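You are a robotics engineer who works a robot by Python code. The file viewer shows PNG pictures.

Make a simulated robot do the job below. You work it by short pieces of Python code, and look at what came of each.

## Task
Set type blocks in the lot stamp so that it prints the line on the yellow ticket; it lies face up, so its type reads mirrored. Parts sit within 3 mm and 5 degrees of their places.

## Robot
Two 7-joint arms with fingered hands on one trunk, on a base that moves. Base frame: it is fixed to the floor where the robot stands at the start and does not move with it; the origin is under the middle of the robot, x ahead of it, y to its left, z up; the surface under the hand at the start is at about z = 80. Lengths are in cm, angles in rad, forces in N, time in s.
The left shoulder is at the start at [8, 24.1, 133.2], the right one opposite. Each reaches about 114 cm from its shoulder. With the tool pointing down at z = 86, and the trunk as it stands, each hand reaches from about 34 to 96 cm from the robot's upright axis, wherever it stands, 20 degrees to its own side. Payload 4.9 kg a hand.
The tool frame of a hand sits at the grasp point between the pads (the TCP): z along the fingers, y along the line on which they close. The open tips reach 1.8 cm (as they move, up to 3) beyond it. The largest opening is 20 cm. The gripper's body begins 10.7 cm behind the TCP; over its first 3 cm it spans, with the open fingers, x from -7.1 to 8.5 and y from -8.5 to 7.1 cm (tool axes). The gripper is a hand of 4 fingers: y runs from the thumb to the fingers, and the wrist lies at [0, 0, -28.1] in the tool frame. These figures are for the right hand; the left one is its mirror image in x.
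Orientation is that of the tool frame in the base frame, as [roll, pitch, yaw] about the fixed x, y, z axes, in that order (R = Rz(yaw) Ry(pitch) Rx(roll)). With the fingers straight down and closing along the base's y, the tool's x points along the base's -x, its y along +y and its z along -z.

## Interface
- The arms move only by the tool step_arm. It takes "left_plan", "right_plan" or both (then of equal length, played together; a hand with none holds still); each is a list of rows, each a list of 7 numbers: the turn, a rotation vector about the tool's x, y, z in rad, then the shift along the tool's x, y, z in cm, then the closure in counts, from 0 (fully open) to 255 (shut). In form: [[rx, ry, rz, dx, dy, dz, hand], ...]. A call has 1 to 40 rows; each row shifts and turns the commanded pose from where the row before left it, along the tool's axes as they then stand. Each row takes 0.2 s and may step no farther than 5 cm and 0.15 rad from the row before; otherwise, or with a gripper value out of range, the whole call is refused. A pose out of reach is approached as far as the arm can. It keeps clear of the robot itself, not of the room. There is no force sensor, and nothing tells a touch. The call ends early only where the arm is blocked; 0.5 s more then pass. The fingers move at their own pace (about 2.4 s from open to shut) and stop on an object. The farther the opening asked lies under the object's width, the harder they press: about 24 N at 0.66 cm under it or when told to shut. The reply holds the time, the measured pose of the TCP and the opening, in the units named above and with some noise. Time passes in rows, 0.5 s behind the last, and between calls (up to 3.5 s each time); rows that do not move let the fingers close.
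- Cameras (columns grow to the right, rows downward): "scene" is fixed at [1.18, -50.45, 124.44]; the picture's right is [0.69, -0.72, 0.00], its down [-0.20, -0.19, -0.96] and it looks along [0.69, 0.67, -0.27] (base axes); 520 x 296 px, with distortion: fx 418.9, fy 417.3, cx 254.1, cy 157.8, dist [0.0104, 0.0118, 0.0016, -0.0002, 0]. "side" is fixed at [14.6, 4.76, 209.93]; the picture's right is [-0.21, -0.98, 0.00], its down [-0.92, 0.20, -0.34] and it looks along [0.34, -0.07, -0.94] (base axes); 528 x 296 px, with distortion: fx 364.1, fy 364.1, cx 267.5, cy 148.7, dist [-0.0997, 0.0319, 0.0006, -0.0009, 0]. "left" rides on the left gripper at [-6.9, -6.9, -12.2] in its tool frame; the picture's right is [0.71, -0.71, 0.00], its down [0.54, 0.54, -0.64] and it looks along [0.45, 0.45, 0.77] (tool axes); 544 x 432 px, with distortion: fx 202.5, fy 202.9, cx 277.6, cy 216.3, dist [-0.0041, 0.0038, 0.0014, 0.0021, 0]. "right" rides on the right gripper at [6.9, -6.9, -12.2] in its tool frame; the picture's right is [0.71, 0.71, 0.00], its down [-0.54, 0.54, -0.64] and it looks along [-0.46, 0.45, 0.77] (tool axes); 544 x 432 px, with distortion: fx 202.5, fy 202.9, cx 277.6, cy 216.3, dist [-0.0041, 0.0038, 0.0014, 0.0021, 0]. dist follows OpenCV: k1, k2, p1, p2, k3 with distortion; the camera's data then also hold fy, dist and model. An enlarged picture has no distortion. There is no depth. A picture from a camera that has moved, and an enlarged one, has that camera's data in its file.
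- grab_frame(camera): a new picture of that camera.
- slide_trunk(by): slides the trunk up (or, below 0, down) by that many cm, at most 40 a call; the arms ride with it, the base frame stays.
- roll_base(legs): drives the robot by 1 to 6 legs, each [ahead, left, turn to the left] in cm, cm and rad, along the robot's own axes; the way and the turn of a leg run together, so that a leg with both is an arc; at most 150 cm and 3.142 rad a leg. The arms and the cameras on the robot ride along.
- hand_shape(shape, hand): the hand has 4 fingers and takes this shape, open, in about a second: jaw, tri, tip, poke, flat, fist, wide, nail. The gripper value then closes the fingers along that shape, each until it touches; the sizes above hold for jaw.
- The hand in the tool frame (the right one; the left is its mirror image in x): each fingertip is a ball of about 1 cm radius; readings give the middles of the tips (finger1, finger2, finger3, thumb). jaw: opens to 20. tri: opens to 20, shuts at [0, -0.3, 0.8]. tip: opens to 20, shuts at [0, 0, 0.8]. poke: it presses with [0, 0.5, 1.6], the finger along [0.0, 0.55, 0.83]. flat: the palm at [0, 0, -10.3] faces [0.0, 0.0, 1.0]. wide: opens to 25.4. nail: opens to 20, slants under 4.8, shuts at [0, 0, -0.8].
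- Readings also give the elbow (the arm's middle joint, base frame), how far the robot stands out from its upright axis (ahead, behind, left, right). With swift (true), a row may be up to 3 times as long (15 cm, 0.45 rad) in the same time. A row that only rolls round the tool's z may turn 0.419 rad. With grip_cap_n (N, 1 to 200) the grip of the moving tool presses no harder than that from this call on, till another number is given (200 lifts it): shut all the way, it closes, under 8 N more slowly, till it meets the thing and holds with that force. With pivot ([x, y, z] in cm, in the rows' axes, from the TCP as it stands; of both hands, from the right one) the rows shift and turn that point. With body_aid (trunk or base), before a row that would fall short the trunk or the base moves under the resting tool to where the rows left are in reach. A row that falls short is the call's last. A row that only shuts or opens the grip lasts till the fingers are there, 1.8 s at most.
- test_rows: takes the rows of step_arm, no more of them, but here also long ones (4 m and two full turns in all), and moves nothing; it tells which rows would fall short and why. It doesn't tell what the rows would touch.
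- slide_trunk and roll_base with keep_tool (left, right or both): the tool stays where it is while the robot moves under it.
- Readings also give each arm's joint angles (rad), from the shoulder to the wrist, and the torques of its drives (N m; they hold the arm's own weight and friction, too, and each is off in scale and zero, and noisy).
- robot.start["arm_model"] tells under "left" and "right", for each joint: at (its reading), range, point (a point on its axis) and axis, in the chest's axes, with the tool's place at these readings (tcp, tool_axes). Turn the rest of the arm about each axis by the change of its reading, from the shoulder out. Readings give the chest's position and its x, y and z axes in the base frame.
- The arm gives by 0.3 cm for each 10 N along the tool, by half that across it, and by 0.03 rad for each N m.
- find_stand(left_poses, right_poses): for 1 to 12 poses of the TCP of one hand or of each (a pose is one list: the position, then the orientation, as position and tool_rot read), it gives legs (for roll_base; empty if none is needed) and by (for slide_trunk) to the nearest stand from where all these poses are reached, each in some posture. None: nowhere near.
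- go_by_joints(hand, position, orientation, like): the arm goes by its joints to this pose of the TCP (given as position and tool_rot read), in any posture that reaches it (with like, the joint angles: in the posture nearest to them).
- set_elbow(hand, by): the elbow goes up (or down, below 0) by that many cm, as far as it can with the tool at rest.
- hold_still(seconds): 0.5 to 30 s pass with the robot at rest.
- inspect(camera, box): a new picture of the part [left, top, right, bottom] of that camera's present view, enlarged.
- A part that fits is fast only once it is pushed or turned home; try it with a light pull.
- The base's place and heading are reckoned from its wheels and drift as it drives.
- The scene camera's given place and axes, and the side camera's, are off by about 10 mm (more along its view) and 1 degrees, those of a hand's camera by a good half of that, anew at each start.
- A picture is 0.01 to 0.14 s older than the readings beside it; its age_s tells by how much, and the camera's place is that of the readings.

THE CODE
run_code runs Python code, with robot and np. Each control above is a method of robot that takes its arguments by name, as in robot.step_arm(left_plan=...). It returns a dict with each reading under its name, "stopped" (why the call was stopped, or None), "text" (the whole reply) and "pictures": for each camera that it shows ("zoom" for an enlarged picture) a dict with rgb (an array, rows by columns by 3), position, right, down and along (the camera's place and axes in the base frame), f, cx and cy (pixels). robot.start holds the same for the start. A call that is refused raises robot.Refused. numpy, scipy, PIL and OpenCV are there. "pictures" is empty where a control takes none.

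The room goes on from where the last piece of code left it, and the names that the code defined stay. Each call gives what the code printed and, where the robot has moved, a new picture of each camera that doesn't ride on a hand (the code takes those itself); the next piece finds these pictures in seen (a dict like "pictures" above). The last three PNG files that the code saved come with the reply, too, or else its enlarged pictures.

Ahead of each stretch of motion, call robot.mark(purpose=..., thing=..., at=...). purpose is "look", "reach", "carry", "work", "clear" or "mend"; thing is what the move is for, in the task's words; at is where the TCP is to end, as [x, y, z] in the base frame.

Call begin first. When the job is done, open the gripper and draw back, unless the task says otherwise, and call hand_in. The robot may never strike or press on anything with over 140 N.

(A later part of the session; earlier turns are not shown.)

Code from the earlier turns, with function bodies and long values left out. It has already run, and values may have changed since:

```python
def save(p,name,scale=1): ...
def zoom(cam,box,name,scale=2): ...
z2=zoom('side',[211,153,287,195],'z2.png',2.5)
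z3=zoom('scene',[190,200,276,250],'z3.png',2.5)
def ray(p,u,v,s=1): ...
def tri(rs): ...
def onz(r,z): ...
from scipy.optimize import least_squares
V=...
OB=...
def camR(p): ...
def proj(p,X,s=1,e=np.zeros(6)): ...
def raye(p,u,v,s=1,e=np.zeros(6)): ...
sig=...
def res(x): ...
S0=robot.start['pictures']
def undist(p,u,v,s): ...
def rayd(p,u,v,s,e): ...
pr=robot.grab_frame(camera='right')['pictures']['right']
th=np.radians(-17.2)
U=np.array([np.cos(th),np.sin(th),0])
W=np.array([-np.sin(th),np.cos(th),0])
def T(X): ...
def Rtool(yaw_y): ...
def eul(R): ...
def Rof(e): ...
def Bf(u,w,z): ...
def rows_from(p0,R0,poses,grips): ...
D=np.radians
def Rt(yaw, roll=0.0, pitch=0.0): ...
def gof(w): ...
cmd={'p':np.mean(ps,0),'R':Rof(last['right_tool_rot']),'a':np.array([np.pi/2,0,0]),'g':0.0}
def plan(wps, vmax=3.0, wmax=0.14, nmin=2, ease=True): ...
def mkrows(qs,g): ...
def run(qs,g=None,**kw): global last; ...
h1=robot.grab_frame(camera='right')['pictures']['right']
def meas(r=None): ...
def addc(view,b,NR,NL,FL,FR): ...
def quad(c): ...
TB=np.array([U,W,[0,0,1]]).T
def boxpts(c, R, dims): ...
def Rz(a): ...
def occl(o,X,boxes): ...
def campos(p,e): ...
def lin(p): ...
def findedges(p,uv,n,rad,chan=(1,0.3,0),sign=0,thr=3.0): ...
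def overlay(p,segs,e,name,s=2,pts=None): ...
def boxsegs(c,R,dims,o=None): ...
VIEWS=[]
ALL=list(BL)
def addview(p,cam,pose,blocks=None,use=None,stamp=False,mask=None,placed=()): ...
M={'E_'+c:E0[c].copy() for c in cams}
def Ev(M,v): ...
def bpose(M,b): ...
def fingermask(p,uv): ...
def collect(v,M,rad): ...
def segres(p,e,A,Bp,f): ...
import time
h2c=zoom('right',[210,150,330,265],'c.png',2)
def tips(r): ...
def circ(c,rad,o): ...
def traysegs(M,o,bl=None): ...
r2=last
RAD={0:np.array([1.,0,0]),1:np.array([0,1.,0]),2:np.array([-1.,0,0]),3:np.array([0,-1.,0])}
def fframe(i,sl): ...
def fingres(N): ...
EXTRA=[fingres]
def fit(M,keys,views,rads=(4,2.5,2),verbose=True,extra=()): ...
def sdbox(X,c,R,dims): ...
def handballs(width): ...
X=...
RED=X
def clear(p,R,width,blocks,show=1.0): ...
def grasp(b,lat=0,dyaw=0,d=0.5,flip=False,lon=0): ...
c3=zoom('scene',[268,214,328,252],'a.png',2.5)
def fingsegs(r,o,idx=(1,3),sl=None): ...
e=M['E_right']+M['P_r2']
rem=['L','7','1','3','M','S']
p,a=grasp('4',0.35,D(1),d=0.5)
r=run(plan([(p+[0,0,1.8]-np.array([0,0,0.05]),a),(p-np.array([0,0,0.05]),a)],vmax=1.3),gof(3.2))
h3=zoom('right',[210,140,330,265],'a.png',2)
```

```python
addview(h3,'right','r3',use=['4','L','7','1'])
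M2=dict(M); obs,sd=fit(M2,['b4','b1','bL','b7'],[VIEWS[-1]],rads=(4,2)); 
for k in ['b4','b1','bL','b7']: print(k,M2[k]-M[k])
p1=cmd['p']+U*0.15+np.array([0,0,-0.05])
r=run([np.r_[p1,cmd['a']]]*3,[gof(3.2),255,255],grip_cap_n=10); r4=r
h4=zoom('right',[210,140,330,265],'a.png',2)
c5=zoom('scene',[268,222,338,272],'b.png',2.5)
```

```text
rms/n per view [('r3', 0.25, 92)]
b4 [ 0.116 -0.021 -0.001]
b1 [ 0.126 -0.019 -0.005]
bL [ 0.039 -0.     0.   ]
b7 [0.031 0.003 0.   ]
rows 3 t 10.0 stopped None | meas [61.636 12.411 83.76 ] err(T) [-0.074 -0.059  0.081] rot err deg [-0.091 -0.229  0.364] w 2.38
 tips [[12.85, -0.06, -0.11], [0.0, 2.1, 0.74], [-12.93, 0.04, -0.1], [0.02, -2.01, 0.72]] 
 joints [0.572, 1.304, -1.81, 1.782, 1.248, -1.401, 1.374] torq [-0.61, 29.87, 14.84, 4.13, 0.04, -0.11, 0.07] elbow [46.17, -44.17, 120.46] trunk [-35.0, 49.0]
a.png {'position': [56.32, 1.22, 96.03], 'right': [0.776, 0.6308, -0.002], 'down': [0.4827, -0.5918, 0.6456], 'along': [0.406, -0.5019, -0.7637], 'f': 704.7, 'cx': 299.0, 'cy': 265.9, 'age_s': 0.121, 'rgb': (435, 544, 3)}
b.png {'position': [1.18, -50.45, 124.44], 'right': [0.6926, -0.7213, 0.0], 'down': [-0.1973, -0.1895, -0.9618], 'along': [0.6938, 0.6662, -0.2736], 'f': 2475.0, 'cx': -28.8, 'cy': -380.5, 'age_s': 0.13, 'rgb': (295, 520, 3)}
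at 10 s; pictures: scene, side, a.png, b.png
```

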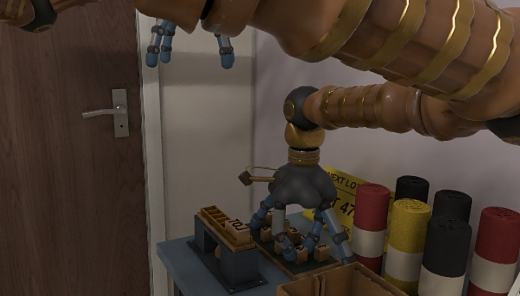

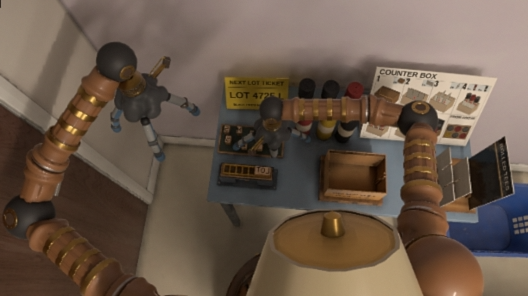

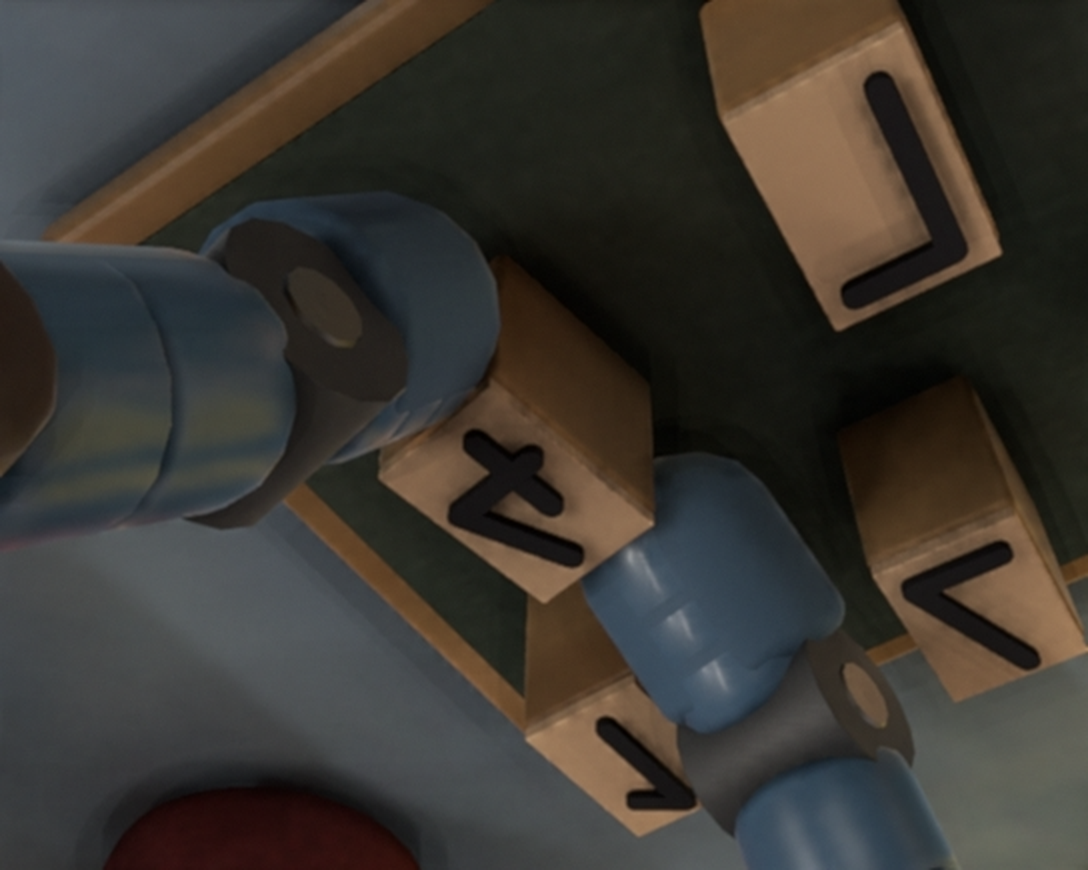

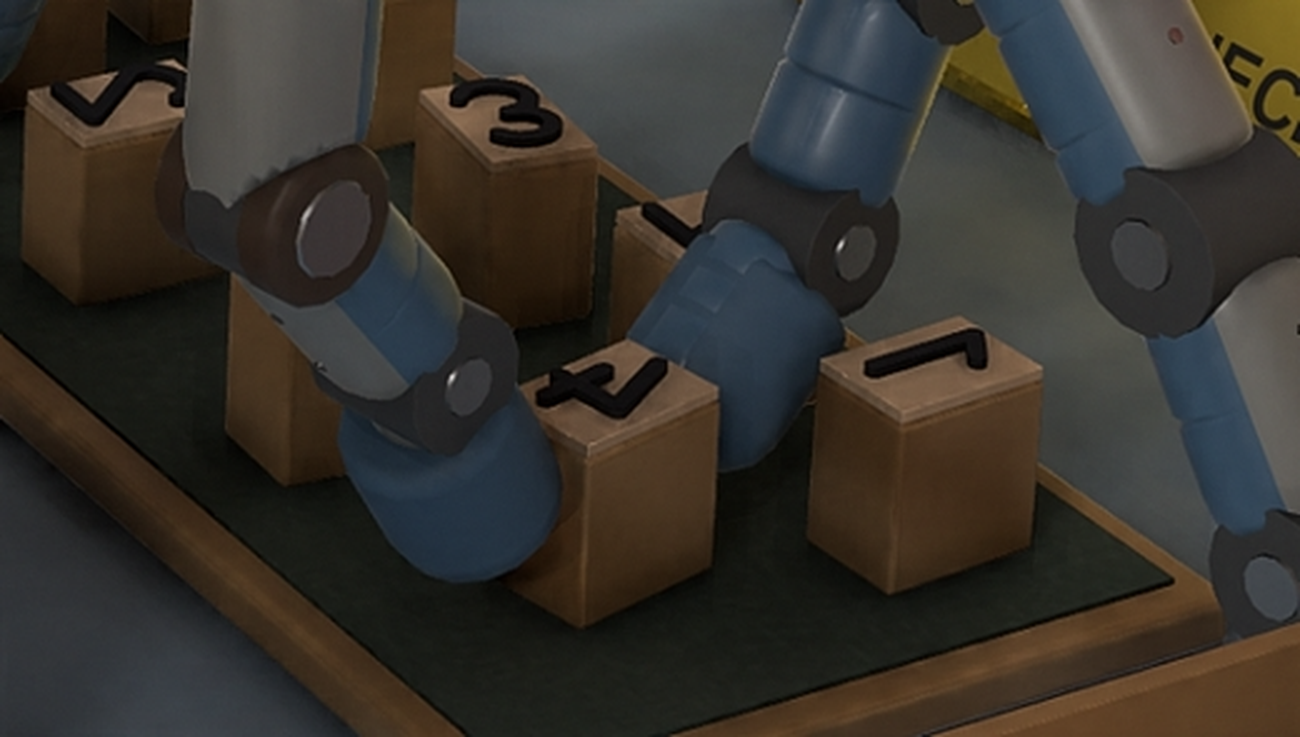

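```python
def Eof(v):
    c=V[v][2]; return M['E_'+c]+({'zr':M['P_r0']}.get(v,0))
SP={}
for n in ['lotNR','lotFR','lotFL','lotNL','frNL','frFL','rNL','rFR']:
    X,e=tri([raye(V[v][0],*uv,V[v][1],Eof(v)) for v,uv in OB[n].items() if v!='zl']); SP[n]=T(X); print(n,T(X),e)
zf=(SP['frNL'][2]+SP['frFL'][2])/2
for uv in [(238,211),(328,217),(313,341),(224,335),(342,218),(435,226),(663,243),(756,249),(744,378),(651,370)]:
    print(uv,T(onz(raye(z2,*uv,2.5,M['E_side']),zf)))
```

```text
lotNR [47.54  11.947 90.501] [0.02, 0.02]
lotFR [50.161 12.045 90.436] [0.02, 0.07, 0.05]
lotFL [50.167 17.358 90.515] [0.04, 0.03, 0.03]
lotNL [47.586 17.309 90.567] [0.0, 0.0]
frNL [47.45  28.721 88.828] [0.16, 0.16]
frFL [50.708 28.685 88.775] [0.03, 0.05, 0.06]
rNL [46.016 30.86  80.29 ] [0.04, 0.04]
rFR [51.921 10.3   80.327] [0.04, 0.04, 0.02]
(238, 211) [50.304 28.327 88.802]
(328, 217) [50.321 26.484 88.802]
(313, 341) [47.684 26.478 88.802]
(224, 335) [47.667 28.287 88.802]
(342, 218) [50.322 26.198 88.802]
(435, 226) [50.302 24.292 88.802]
(663, 243) [50.308 19.633 88.802]
(756, 249) [50.33  17.738 88.802]
(744, 378) [47.6   17.724 88.802]
(651, 370) [47.618 19.609 88.802]
at 10 s; pictures: none, as the robot has not moved
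```

```python
tgt=Bf(48.97,18.68+0.3,93.9)
robot.mark(purpose='carry',thing='type block 4',at=Bf(48.97,18.98,90.7).tolist())
a0=cmd['a'].copy(); p0=cmd['p'].copy()
qs=plan([(p0+[0,0,3.5],a0),(Bf(59.5,13.6,93.3),(th+D(8),0,0)),(Bf(53.5,17.0,95.2),(th+D(3),0,0)),(tgt,(th+D(1.0),0,0))],vmax=2.6)
for q in qs: print(T(q[:3]),np.degrees(q[3]-th).round(1))
r=run(qs,255); r5=r
h5=robot.grab_frame(camera='right')['pictures']['right']; save(h5,'a.png',2)
h5a=zoom('right',[225,95,365,235],'b.png',2)
c6=zoom('scene',[190,180,280,250],'c.png',2.5)
```

```text
[61.71 12.47 84.49] 11.6
[61.71  12.47  86.459] 11.6
[61.494 12.578 88.987] 11.2
[60.723 12.968 91.379] 9.8
[59.381 13.664 93.399] 7.9
[57.377 14.827 94.439] 5.8
[55.235 16.072 95.026] 4.1
[52.988 17.25  95.18 ] 2.7
[50.718 18.273 94.672] 1.6
[49.4   18.812 94.116] 1.1
[48.97 18.98 93.9 ] 1.0
rows 11 t 12.6 stopped None | meas [48.914 19.119 93.84 ] err(T) [-0.056  0.139 -0.06 ] rot err deg [ 0.206 -0.172  0.118] w 2.38
 tips [[11.68, 0.0, 0.61], [0.0, 2.1, 0.74], [-11.61, 0.0, 0.53], [0.02, -2.01, 0.72]] 
 joints [0.414, 1.363, -1.684, 2.014, 1.333, -1.559, 1.897] torq [-0.94, 27.8, 16.42, 3.38, 0.09, 0.1, 0.0] elbow [49.71, -37.98, 123.39] trunk [-35.0, 49.0]
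b.png {'position': [47.65, 12.24, 106.23], 'right': [0.8767, 0.481, -0.0042], 'down': [0.3716, -0.6717, 0.641], 'along': [0.3055, -0.5635, -0.7676], 'f': 628.0, 'cx': 218.8, 'cy': 377.3, 'age_s': 0.126, 'rgb': (435, 544, 3)}
c.png {'position': [1.18, -50.45, 124.44], 'right': [0.6926, -0.7213, 0.0], 'down': [-0.1973, -0.1895, -0.9618], 'along': [0.6938, 0.6662, -0.2736], 'f': 1763.5, 'cx': 340.2, 'cy': -93.7, 'age_s': 0.135, 'rgb': (295, 520, 3)}
at 13 s; pictures: scene, side, a.png, b.png, c.png
```

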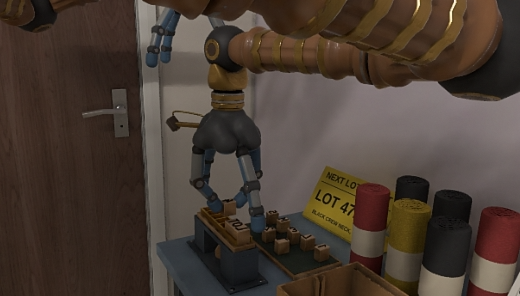

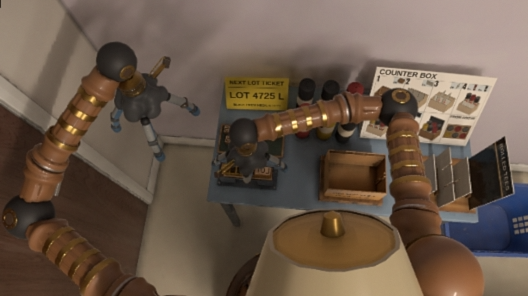

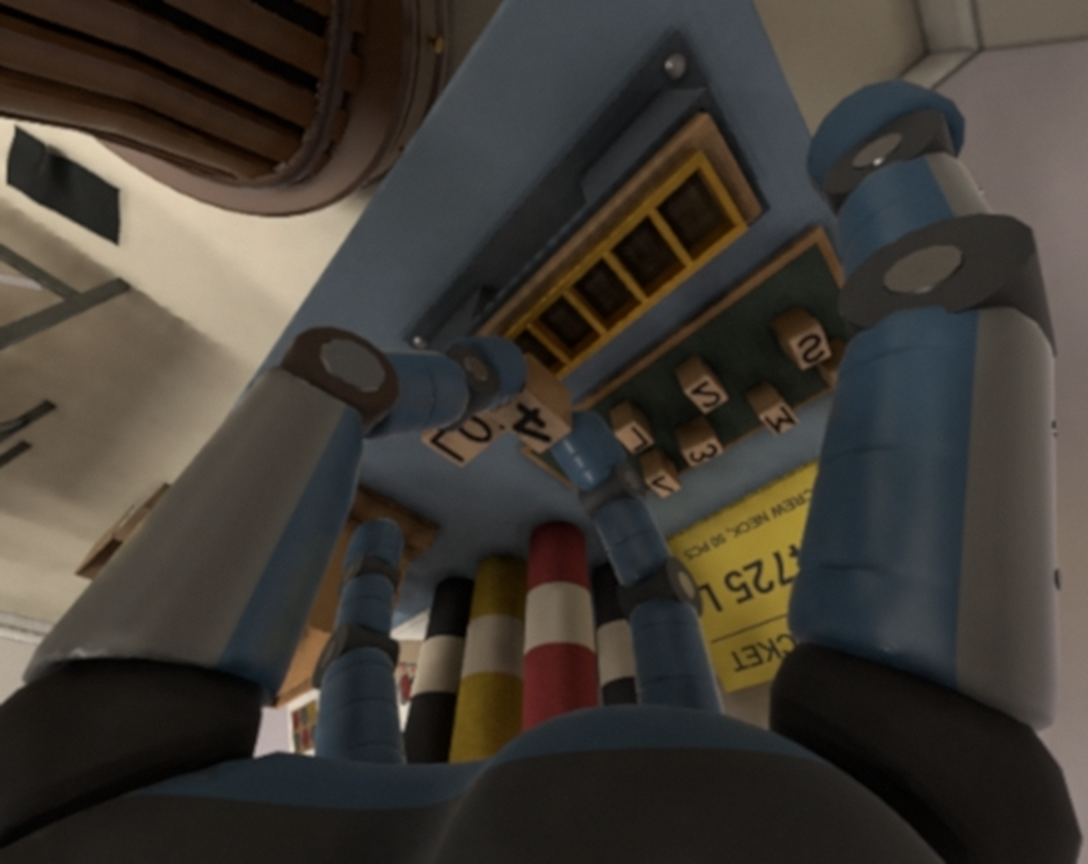

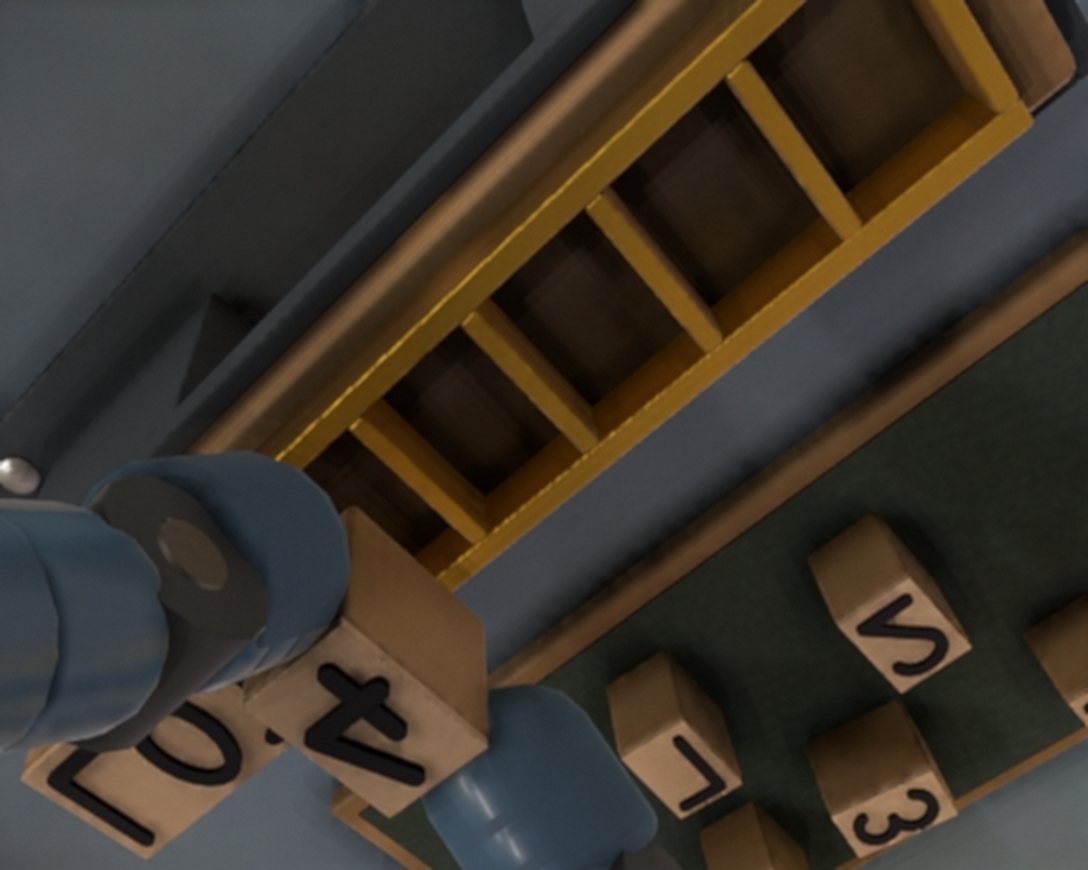

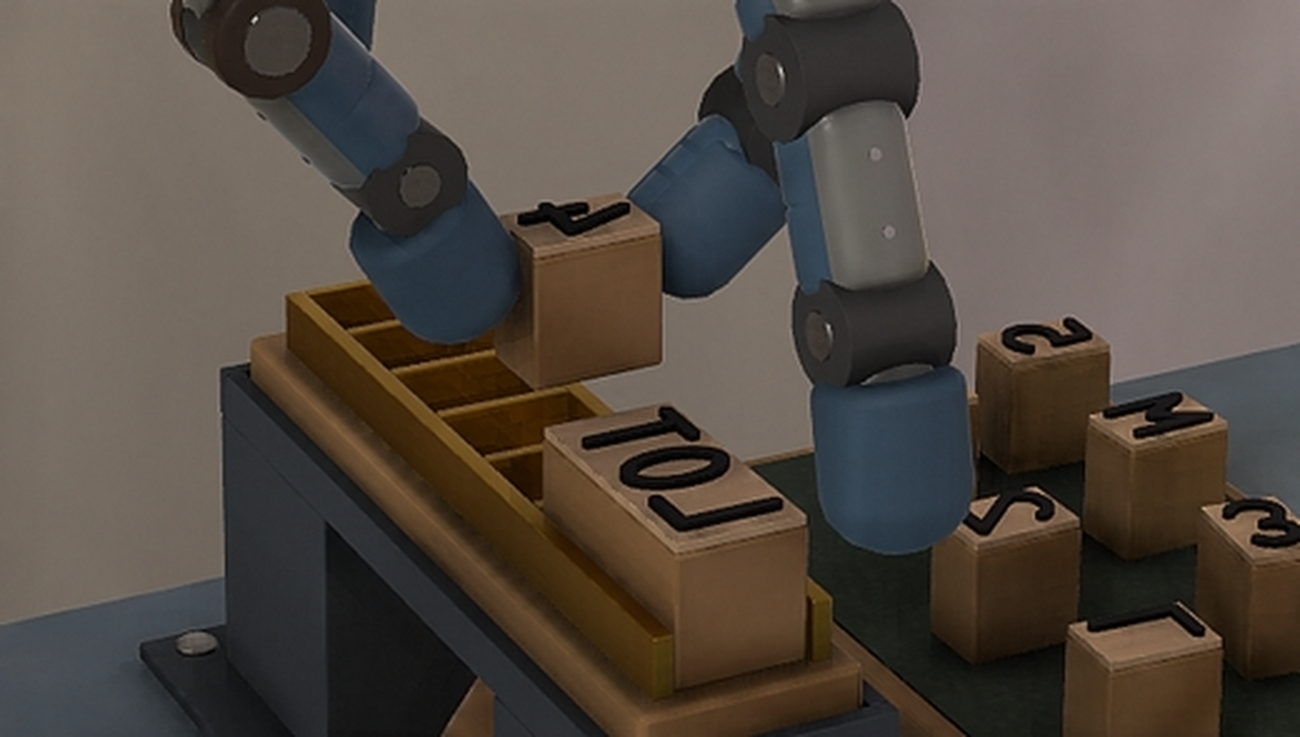

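```python
h5b=zoom('right',[285,65,385,165],'a.png',2)
h5c=zoom('right',[235,135,325,228],'b.png',2)
M['S']=np.array([48.97,18.68,0.0,88.8]); M['Sd']=np.array([2.16,1.88,2.68,3.3,0.35,0.0]) # pitch, cell w, inner l, outer l, end wall, divider drop
M['LOT']=np.array([-0.1,-4.0,1.7,2.6,5.35])  # du,dw,dz,len,width
def spose(N): s=N['S']; return Bf(s[0],s[1],s[3]),TB@Rz(s[2])
def stampsegs(N):
    c,R=spose(N); pt,cw,il,ol,ew,dz=N['Sd']; S={}
    def P(u,w,z=0): return c+R@np.array([u,w,z])
    wl=4*pt+cw/2+ew
    for k in range(5):
        w0=k*pt
        for sg,nm in ((-1,'n'),(1,'f')):
            S[f'o{nm}{k}']=(P(sg*ol/2,w0-pt/2),P(sg*ol/2,w0+pt/2),sg*R[:,0])
            S[f'i{nm}{k}']=(P(sg*il/2,w0-cw/2),P(sg*il/2,w0+cw/2),-sg*R[:,0])
        S[f'r{k}']=(P(-il/2,w0-cw/2,-dz),P(il/2,w0-cw/2,-dz),R[:,1])
        z=-dz if k<4 else 0
        S[f'l{k}']=(P(-il/2,w0+cw/2,z),P(il/2,w0+cw/2,z),-R[:,1])
    S['end']=(P(-ol/2,wl),P(ol/2,wl),R[:,1])
    du,dw,z,l,w=N['LOT']; Q=boxpts(P(du,dw,z),R,(l,w,2.7))
    for k,(a,b,n) in enumerate([(0,1,R[:,0]),(1,2,-R[:,1]),(2,3,-R[:,0]),(3,0,R[:,1])]): S[f'L{k}']=(Q[a],Q[b],n)
    return S
def lotbox(N):
    c,R=spose(N); du,dw,z,l,w=N['LOT']; return c+R@np.array([du,dw,z]),R,(l,w,2.7)
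def cellpose(N,k):
    c,R=spose(N); return c+R[:,1]*k*N['Sd'][0],R
def occluders(v,N):
    bx=[lotbox(N)]
    for k in v['placed']:
        c,R=cellpose(N,k); bx.append((c+[0,0,N['LOT'][2]+0.1],R,(2.7,1.9,2.8)))
    if v.get('held') is not None: c,R=v['held']; bx.append((c+R[:,2]*0.15,R,(2.8,2.0,3.05)))
    return bx
def ballocc(o,X,r):
    hit=np.zeros(len(X),bool)
    if r is None: return hit
    pp,R=meas(r); d=X-o; L=np.linalg.norm(d,axis=1); d=d/L[:,None]
    for i in range(4):
        ft=np.array(r['right_fingertips'][i]); sl=D(45) if i in (1,3) else D(-34)*np.clip((abs(ft[0])-11.3)/3.3,0,1)
        F=R@fframe(i,sl); cen=pp+R@ft+F@np.array([0,-0.3,-0.38])
        base=pp+R@(RAD[i]*5.5+np.array([0,0,-13.])); kn=cen-F[:,2]*2.2
        mid=pp+R@(RAD[i]*6.8+np.array([0,0,-5.])) if i in (1,3) else (kn+base)/2
        for C in np.r_[np.linspace(cen,kn,5),np.linspace(kn,mid,7),np.linspace(mid,base,10)]:
            t=(C-o)@d.T; hit|=(np.linalg.norm(o+t[:,None]*d-C,axis=1)<1.6)&(t<L+1)
    return hit
def collect_stamp(v,N,rad):
    p=v['p'];e=Ev(N,v);o=campos(p,e);out=[];bx=occluders(v,N)
    for k,(A,Bq,n3) in stampsegs(N).items():
        sil=(o-A)@n3<0
        if k[0]=='L' and not sil: continue
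        if k[0] in 'ilr' and int(k[-1]) in v['placed']: continue
        t=np.linspace(0.18,0.82,6); X=A+t[:,None]*(Bq-A)
        if ((X-o)@np.array(p['along'])).min()<1: continue
        q=proj(p,np.array([A,Bq,(A+Bq)/2+0.1*n3]),1,e); tg=q[1]-q[0]; n=np.array([tg[1],-tg[0]])/np.linalg.norm(tg)
        if (q[2]-q[0])@n<0: n=-n
        if np.linalg.norm(tg)<8: continue
        uv=proj(p,X,1,e); f,ok=findedges(p,uv,np.tile(n,(len(t),1)),rad,chan=(0.6,0.6,-0.5) if k[0]!='L' else (1,0,-0.3),sign=-1,thr=4)
        ok&=~occl(o,X,bx[1:] if k[0]=='L' else bx)&~ballocc(o,X,v.get('r'))
        if k[0]!='L': ok&=~occl(o,X+0.12*n3,bx)
        if ok.sum()>=3: out.append(('s',k,0,0,f[ok],(1.0 if sil else 0.5)*(0.5 if k[0]=='L' else 1)))
    return out
def addsv(p,cam,pose,r=None,held=None,placed=(),use=(),blocks=None):
    addview(p,cam,pose,blocks=blocks,use=list(use),stamp=True,placed=placed); VIEWS[-1].update(r=r,held=held); return VIEWS[-1]
pp,R=meas(r5); held0=(pp+np.array([0,0,-0.2])-W*0.3,TB)
def showst(v,N,name,s=2,obs=None,extra=()):
    e=Ev(N,v); S=[(a,b) for a,b,_ in stampsegs(N).values()]
    overlay(v['p'],S+list(extra),e,name,s,pts=None if obs is None else np.concatenate([o[4] for o in obs]))
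v5a=addsv(h5a,'right','r5',r5,held0,use=['2','L','3'],blocks=[b for b in ALL if b!='4']); v5b=addsv(h5b,'right','r5',r5,held0)
vs2=addsv(z2,'side','s'); vs3=addsv(z3,'scene','c')
showst(v5a,M,'c.png')
```

```text
a.png {'position': [47.65, 12.24, 106.23], 'right': [0.8767, 0.481, -0.0042], 'down': [0.3716, -0.6717, 0.641], 'along': [0.3055, -0.5635, -0.7676], 'f': 878.0, 'cx': 23.9, 'cy': 657.3, 'age_s': 0.126, 'rgb': (435, 544, 3)}
b.png {'position': [47.65, 12.24, 106.23], 'right': [0.8767, 0.481, -0.0042], 'down': [0.3716, -0.6717, 0.641], 'along': [0.3055, -0.5635, -0.7676], 'f': 947.4, 'cx': 261.3, 'cy': 380.6, 'age_s': 0.126, 'rgb': (435, 544, 3)}
at 13 s; pictures: a.png, b.png, c.png
```

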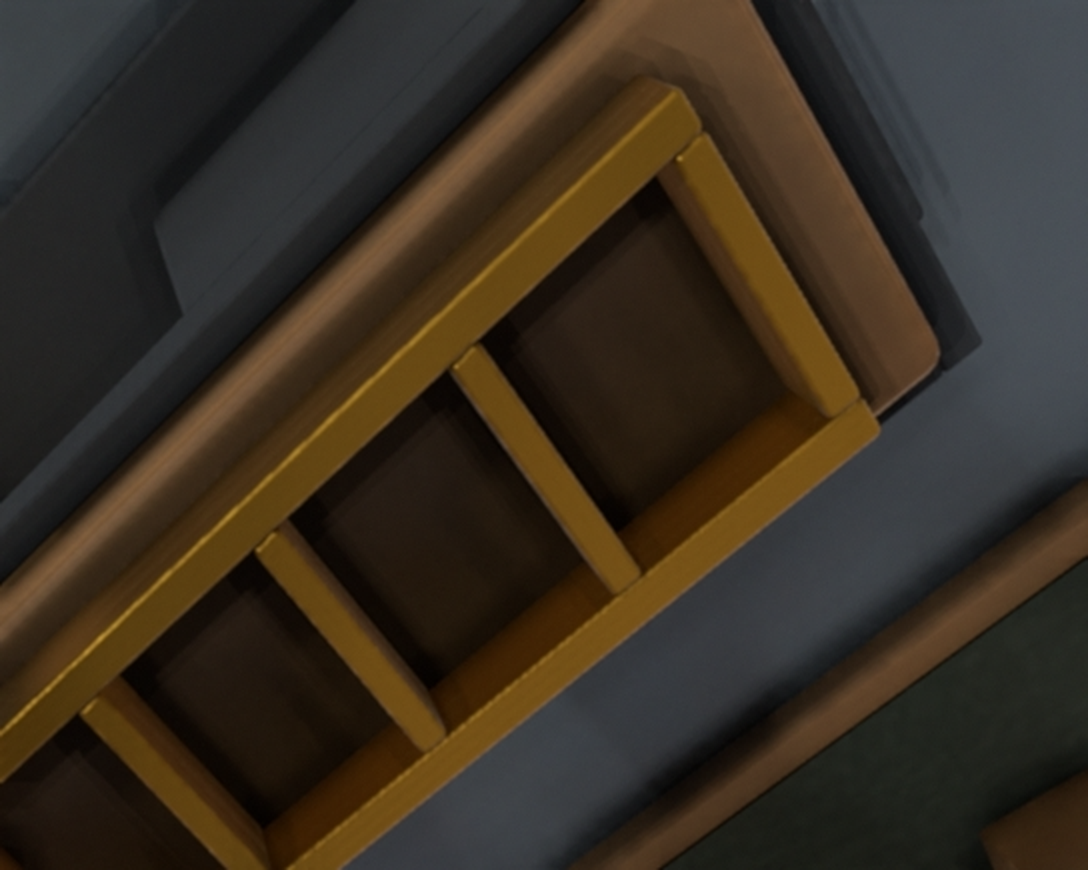

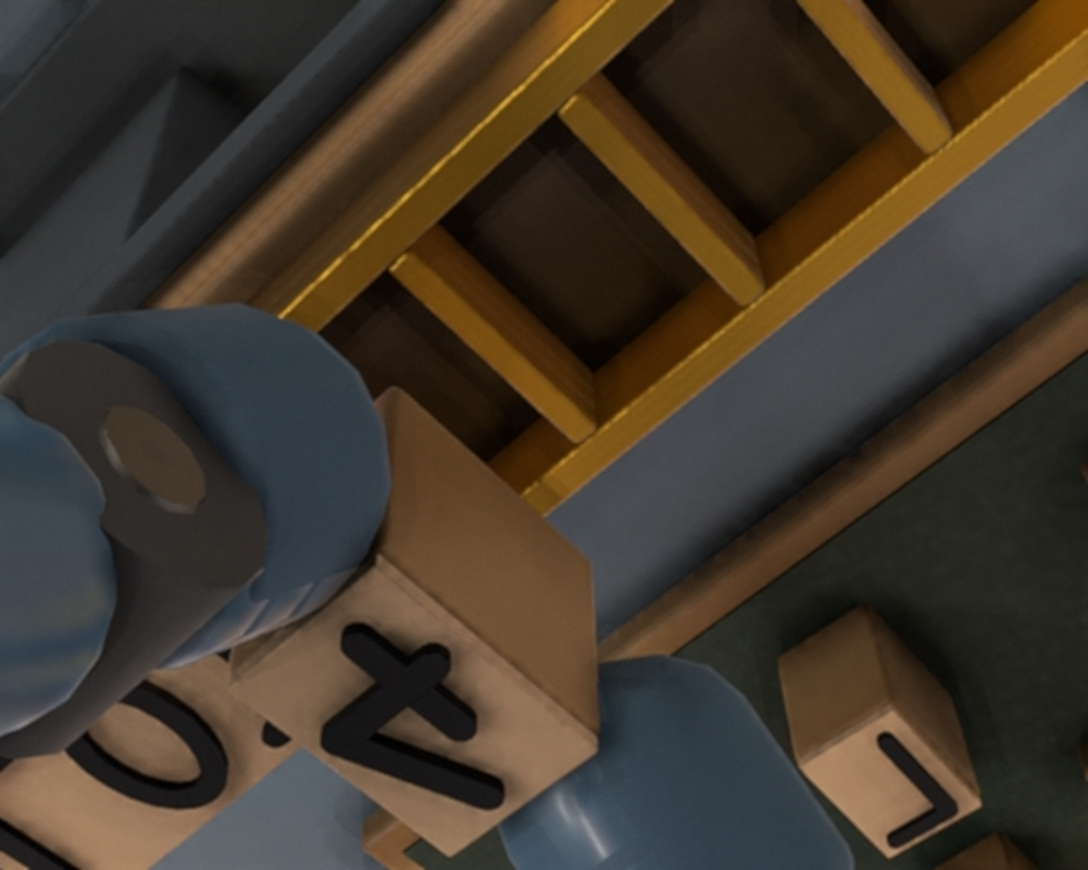

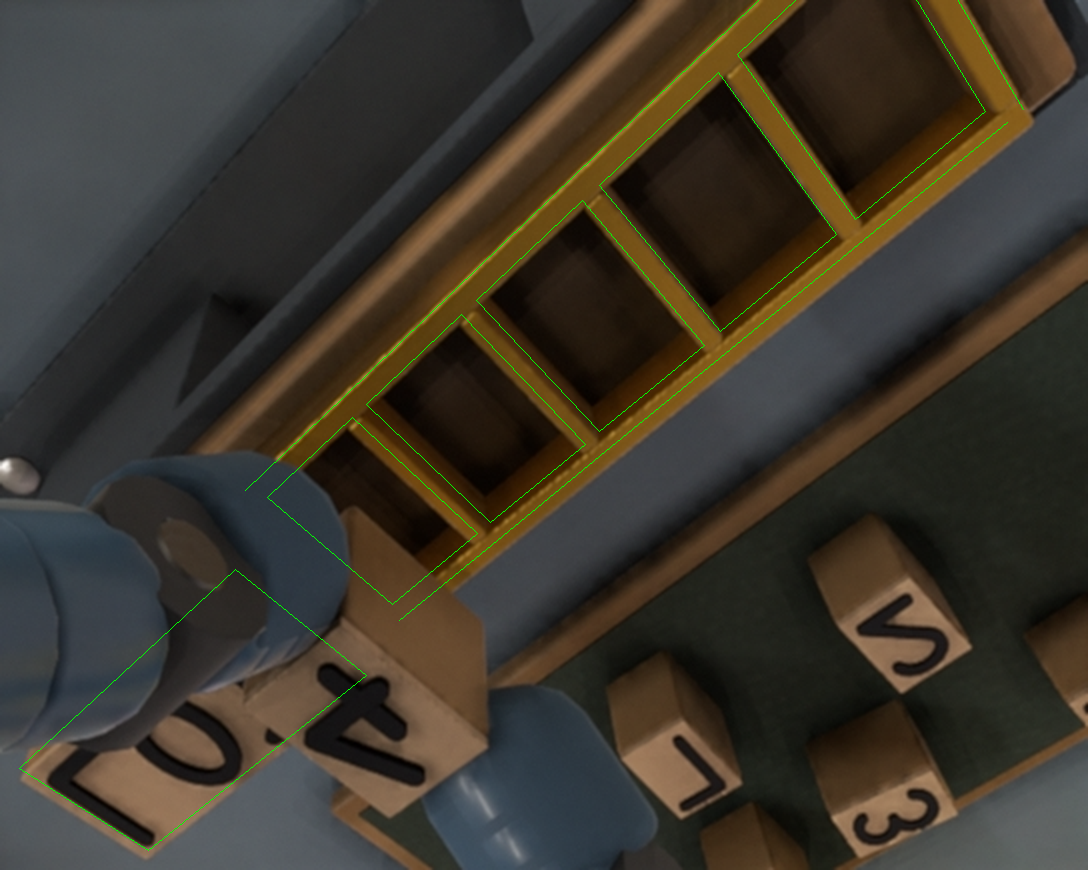

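```python
v5c=addsv(h5c,'right','r5',r5,held0)
M['S'][0]+=0.08
obs,sd=fit(M,['S'],[v5a,v5b,v5c],rads=(6,4))
M['P_r5']*=0
t0=time.time()
obs,sd=fit(M,['E_side','E_scene','E_right','dims','zt','fs','sl','S','Sd','LOT']+['b'+b for b in ALL],VIEWS,rads=(3.5,2.2),extra=EXTRA+[lambda N:np.array([N['Sd'][5]/0.01])])
print(time.time()-t0)
for k in M: print(k,M[k],sd.get(k))
showst(v5b,M,'a.png',obs=obs[VIEWS.index(v5b)] if False else obs[[id(v) for v in VIEWS].index(id(v5b))])
showst(v5c,M,'b.png',obs=obs[[id(v) for v in VIEWS].index(id(v5c))])
showst(vs3,M,'c.png',2.5,obs=obs[[id(v) for v in VIEWS].index(id(vs3))])
```

```text
rms/n per view [('r5', 0.97, 226), ('r5', 1.55, 105), ('r5', 1.19, 84)]
rms/n per view [('s', 0.13, 294), ('c', 0.26, 203), ('r0', 0.29, 206), ('r1', 0.16, 209), ('r1', 0.15, 186), ('r2', 0.23, 107), ('r2', 0.15, 105), ('r3', 0.27, 113), ('r5', 0.34, 72), ('r5', None, 0), ('s', None, 0), ('c', None, 0), ('r5', None, 0)]
code15:61: RuntimeWarning: invalid value encountered in sqrt
  cov=np.linalg.pinv(s.jac.T@s.jac); sd=np.sqrt(np.diag(cov))
43.82212471961975
E_side [-0.291  0.232 -0.921  0.008 -0.005  0.006] [0.303 0.349 0.153 0.003 0.002 0.001]
E_scene [ 0.1    0.154 -0.677 -0.008  0.016 -0.02 ] [0.083 0.095 0.064 0.001 0.001 0.001]
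E_left [-0.129  0.339  0.667 -0.006 -0.003  0.001] None
E_right [ 0.52   0.046  0.484 -0.005  0.016  0.006] [0.034 0.035 0.04  0.001 0.001 0.001]
b4 [61.626 12.122  0.184] [0.018 0.015 0.004]
bL [60.634 16.954 -0.062] [0.019 0.017 0.003]
b2 [60.742 22.915 -0.015] [0.022 0.021 0.003]
b7 [66.335 15.656 -0.032] [0.019 0.016 0.004]
b5 [66.416 30.143 -0.049] [0.03  0.026 0.006]
b1 [66.309 10.831  0.049] [0.019 0.016 0.005]
b3 [65.422 19.788  1.42 ] [0.02  0.018 0.005]
bS [62.299 29.105 -0.109] [0.028 0.025 0.006]
bM [66.391 25.309  0.035] [0.025 0.022 0.004]
dims [2.568 1.773 2.747] [0.004 0.003 0.007]
zt [83.585] [0.036]
P_r0 [-0.008 -0.025  0.025  0.001 -0.002 -0.   ] [0.028 0.028 0.027 0.001 0.001 0.001]
P_r1 [ 0.039  0.026  0.016 -0.002  0.002  0.001] [0.023 0.023 0.02  0.001 0.001 0.001]
P_r2 [-0.017  0.08  -0.051 -0.001  0.    -0.   ] [0.02  0.02  0.019 0.001 0.001 0.001]
fs [ 1.297  1.262  1.343 -0.305 -0.384  0.   ] [0.02  0.018 0.091 0.021 0.078 1.   ]
sl [ 0.857  0.651 -0.589 -0.082] [0.042 0.035 0.03  0.024]
S [878281.535  92584.759 406550.013  73435.936] [ 0. nan nan nan]
Sd [-621222.207  359192.375  477243.7   -472651.412 -170672.353       0.   ] [ nan  nan 0.   0.    nan 0.01]
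LOT [569400.942 554416.88  -56341.702 435310.42  387553.769] [nan nan nan  0. nan]
P_r5 [ 0.016 -0.031  0.014  0.001  0.001 -0.   ] [0.025 0.025 0.028 0.001 0.001 0.001]
P_r3 [-0.028 -0.05  -0.004  0.001 -0.     0.   ] [0.021 0.021 0.021 0.001 0.001 0.001]
Traceback (most recent call last):
  File "code23", line 10, in <module>
    showst(v5b,M,'a.png',obs=obs[VIEWS.index(v5b)] if False else obs[[id(v) for v in VIEWS].index(id(v5b))])
    ~~~~~~^^^^^^^^^^^^^^^^^^^^^^^^^^^^^^^^^^^^^^^^^^^^^^^^^^^^^^^^^^^^^^^^^^^^^^^^^^^^^^^^^^^^^^^^^^^^^^^^^^
  File "code22", line 66, in showst
    overlay(v['p'],S+list(extra),e,name,s,pts=None if obs is None else np.concatenate([o[4] for o in obs]))
                                                                       ~~~~~~~~~~~~~~^^^^^^^^^^^^^^^^^^^^^
ValueError: need at least one array to concatenate
at 13 s; pictures: none, as the robot has not moved
```

```python
M['S']=np.array([49.05,18.68,0.0,88.8]); M['Sd']=np.array([2.16,1.88,2.68,3.35,0.35,0.0]); M['LOT']=np.array([-0.1,-4.0,1.7,2.6,5.35]); M['P_r5']=np.zeros(6)
def fit(M,keys,views,rads=(4,2.5,2),verbose=True,extra=(),poses=True):
    for v in views:
        if v['cam']=='right' and 'P_'+v['pose'] not in M: M['P_'+v['pose']]=np.zeros(6)
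    keys=list(keys)+([k for k in sorted({'P_'+v['pose'] for v in views if v['cam']=='right'}) if k not in keys] if poses else [])
    sz=[len(M[k]) for k in keys]; ix=np.r_[0,np.cumsum(sz)]
    def unpack(x):
        N=dict(M); N.update({k:x[ix[i]:ix[i+1]] for i,k in enumerate(keys)}); return N
    for rad in rads:
        obs=[collect(v,M,rad)+(collect_stamp(v,M,rad) if v['stamp'] else []) for v in views]
        x0=np.concatenate([M[k] for k in keys]); bl={o[1] for ob in obs for o in ob if o[0]=='b'}
        pre=[(np.concatenate([o[4] for o in ob]),np.concatenate([[i]*len(o[4]) for i,o in enumerate(ob)]),np.concatenate([[o[5]]*len(o[4]) for o in ob])) if ob else None for ob in obs]
        def f(x,split=False):
            N=unpack(x); rv=[]
            BP={b:boxpts(*bpose(N,b),N['dims']) for b in bl}
            SS=stampsegs(N) if any(v['stamp'] for v in views) else None
            for v,ob,pr_ in zip(views,obs,pre):
                if not ob: rv.append(np.zeros(0)); continue
                A=np.array([BP[o[1]][o[2]] if o[0]=='b' else SS[o[1]][0] for o in ob]+[BP[o[1]][o[3]] if o[0]=='b' else SS[o[1]][1] for o in ob])
                q=proj(v['p'],A,1,Ev(N,v));qa=q[:len(ob)];tg=q[len(ob):]-qa;n=np.stack([tg[:,1],-tg[:,0]],1)/np.linalg.norm(tg,axis=1)[:,None]
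                rv.append(((pr_[0]-qa[pr_[1]])*n[pr_[1]]).sum(1)*pr_[2])
            if split: return rv
            r=[np.sign(a)*np.sqrt(2*np.log1p((a/0.7)**2/2))*0.7*2 for a in rv]+[(x-x0)/0.5]
            for k in keys:
                if k.startswith('E_'): r.append(N[k]/(np.array(sig[k[2:]])*1.3))
                if k.startswith('P_'): r.append(N[k]/np.array([.03,.03,.03,.0012,.0012,.0012]))
            for ex in extra: r.append(ex(N))
            return np.concatenate(r)
        s=least_squares(f,x0,x_scale='jac',max_nfev=12,ftol=1e-5)
        M.update({k:np.array(v) for k,v in unpack(s.x).items()})
    if verbose: print('rms/n per view',[(v['pose'],round(float(np.sqrt(np.mean(a**2))),2) if len(a) else None,len(a)) for v,a in zip(views,f(s.x,True))])
    cov=np.linalg.pinv(s.jac.T@s.jac); sd=np.sqrt(np.abs(np.diag(cov)))
    return {id(v):o for v,o in zip(views,obs)},{k:sd[ix[i]:ix[i+1]] for i,k in enumerate(keys)}
dzp=lambda N:np.array([N['Sd'][5]/0.01])
obs,sd=fit(M,['S','Sd','LOT'],[v5a,v5b,v5c,vs2,vs3],rads=(6,4,3),extra=[dzp],poses=False)
for k in ['S','Sd','LOT']: print(k,M[k],sd[k])
obs,sd=fit(M,['E_side','E_scene','E_right','dims','zt','fs','sl','S','Sd','LOT']+['b'+b for b in ALL],VIEWS,rads=(3,2.2),extra=EXTRA+[dzp])
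for k in M: print(k,M[k],sd.get(k))
showst(v5b,M,'a.png',obs=obs[id(v5b)]); showst(v5c,M,'b.png',obs=obs[id(v5c)]); showst(vs3,M,'c.png',2.5,obs=obs[id(vs3)])
```

```text
rms/n per view [('r5', 0.67, 227), ('r5', 0.23, 120), ('r5', 0.32, 83), ('s', 0.58, 198), ('c', 0.42, 161)]
S [48.973 18.548 -0.004 88.855] [0.003 0.003 0.    0.005]
Sd [ 2.209  1.898  2.72   3.532  0.315 -0.05 ] [0.001 0.003 0.003 0.003 0.004 0.006]
LOT [-0.066 -3.94   1.681  2.617  5.429] [0.224 0.013 0.019 0.447 0.038]
rms/n per view [('s', 0.13, 294), ('c', 0.26, 203), ('r0', 0.29, 206), ('r1', 0.16, 209), ('r1', 0.15, 186), ('r2', 0.23, 107), ('r2', 0.16, 105), ('r3', 0.29, 114), ('r5', 0.33, 226), ('r5', 0.17, 120), ('s', 0.21, 198), ('c', 0.29, 165), ('r5', 0.17, 82)]
E_side [-0.408  0.256 -0.962  0.008 -0.005  0.006] [0.167 0.152 0.124 0.001 0.001 0.001]
E_scene [ 0.127  0.142 -0.655 -0.008  0.015 -0.019] [0.08  0.078 0.057 0.001 0.001 0.001]
E_left [-0.129  0.339  0.667 -0.006 -0.003  0.001] None
E_right [ 0.527  0.025  0.475 -0.006  0.016  0.007] [0.032 0.032 0.035 0.001 0.001 0.001]
b4 [61.613 12.13   0.184] [0.018 0.015 0.004]
bL [60.625 16.963 -0.063] [0.018 0.017 0.003]
b2 [60.74  22.922 -0.016] [0.021 0.02  0.003]
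b7 [66.325 15.659 -0.033] [0.019 0.016 0.004]
b5 [66.421 30.145 -0.05 ] [0.029 0.025 0.006]
b1 [66.295 10.833  0.048] [0.019 0.016 0.005]
b3 [65.416 19.791  1.42 ] [0.02  0.018 0.005]
bS [62.303 29.111 -0.11 ] [0.027 0.024 0.006]
bM [66.391 25.311  0.034] [0.024 0.021 0.004]
dims [2.568 1.773 2.744] [0.003 0.003 0.006]
zt [83.598] [0.035]
P_r0 [-0.005 -0.027  0.025  0.001 -0.002 -0.   ] [0.028 0.028 0.027 0.001 0.001 0.001]
P_r1 [ 0.032  0.033  0.005 -0.002  0.002  0.   ] [0.023 0.023 0.02  0.001 0.001 0.001]
P_r2 [-0.019  0.09  -0.06  -0.001  0.    -0.   ] [0.019 0.02  0.017 0.001 0.001 0.001]
fs [ 1.303  1.258  1.366 -0.302 -0.405  0.   ] [0.02  0.018 0.089 0.021 0.076 0.447]
sl [ 0.849  0.654 -0.588 -0.081] [0.042 0.034 0.03  0.024]
S [48.934 18.641 -0.005 88.894] [0.022 0.024 0.001 0.035]
Sd [ 2.199  1.891  2.706  3.513  0.309 -0.01 ] [0.003 0.004 0.005 0.005 0.004 0.007]
LOT [-0.065 -3.944  1.659  2.618  5.293] [0.224 0.014 0.019 0.447 0.041]
P_r5 [ 0.024 -0.055  0.044  0.001  0.001  0.001] [0.023 0.022 0.02  0.001 0.001 0.001]
P_r3 [-0.028 -0.04  -0.013  0.    -0.001  0.   ] [0.02  0.02  0.019 0.001 0.001 0.001]
at 13 s; pictures: a.png, b.png, c.png
```

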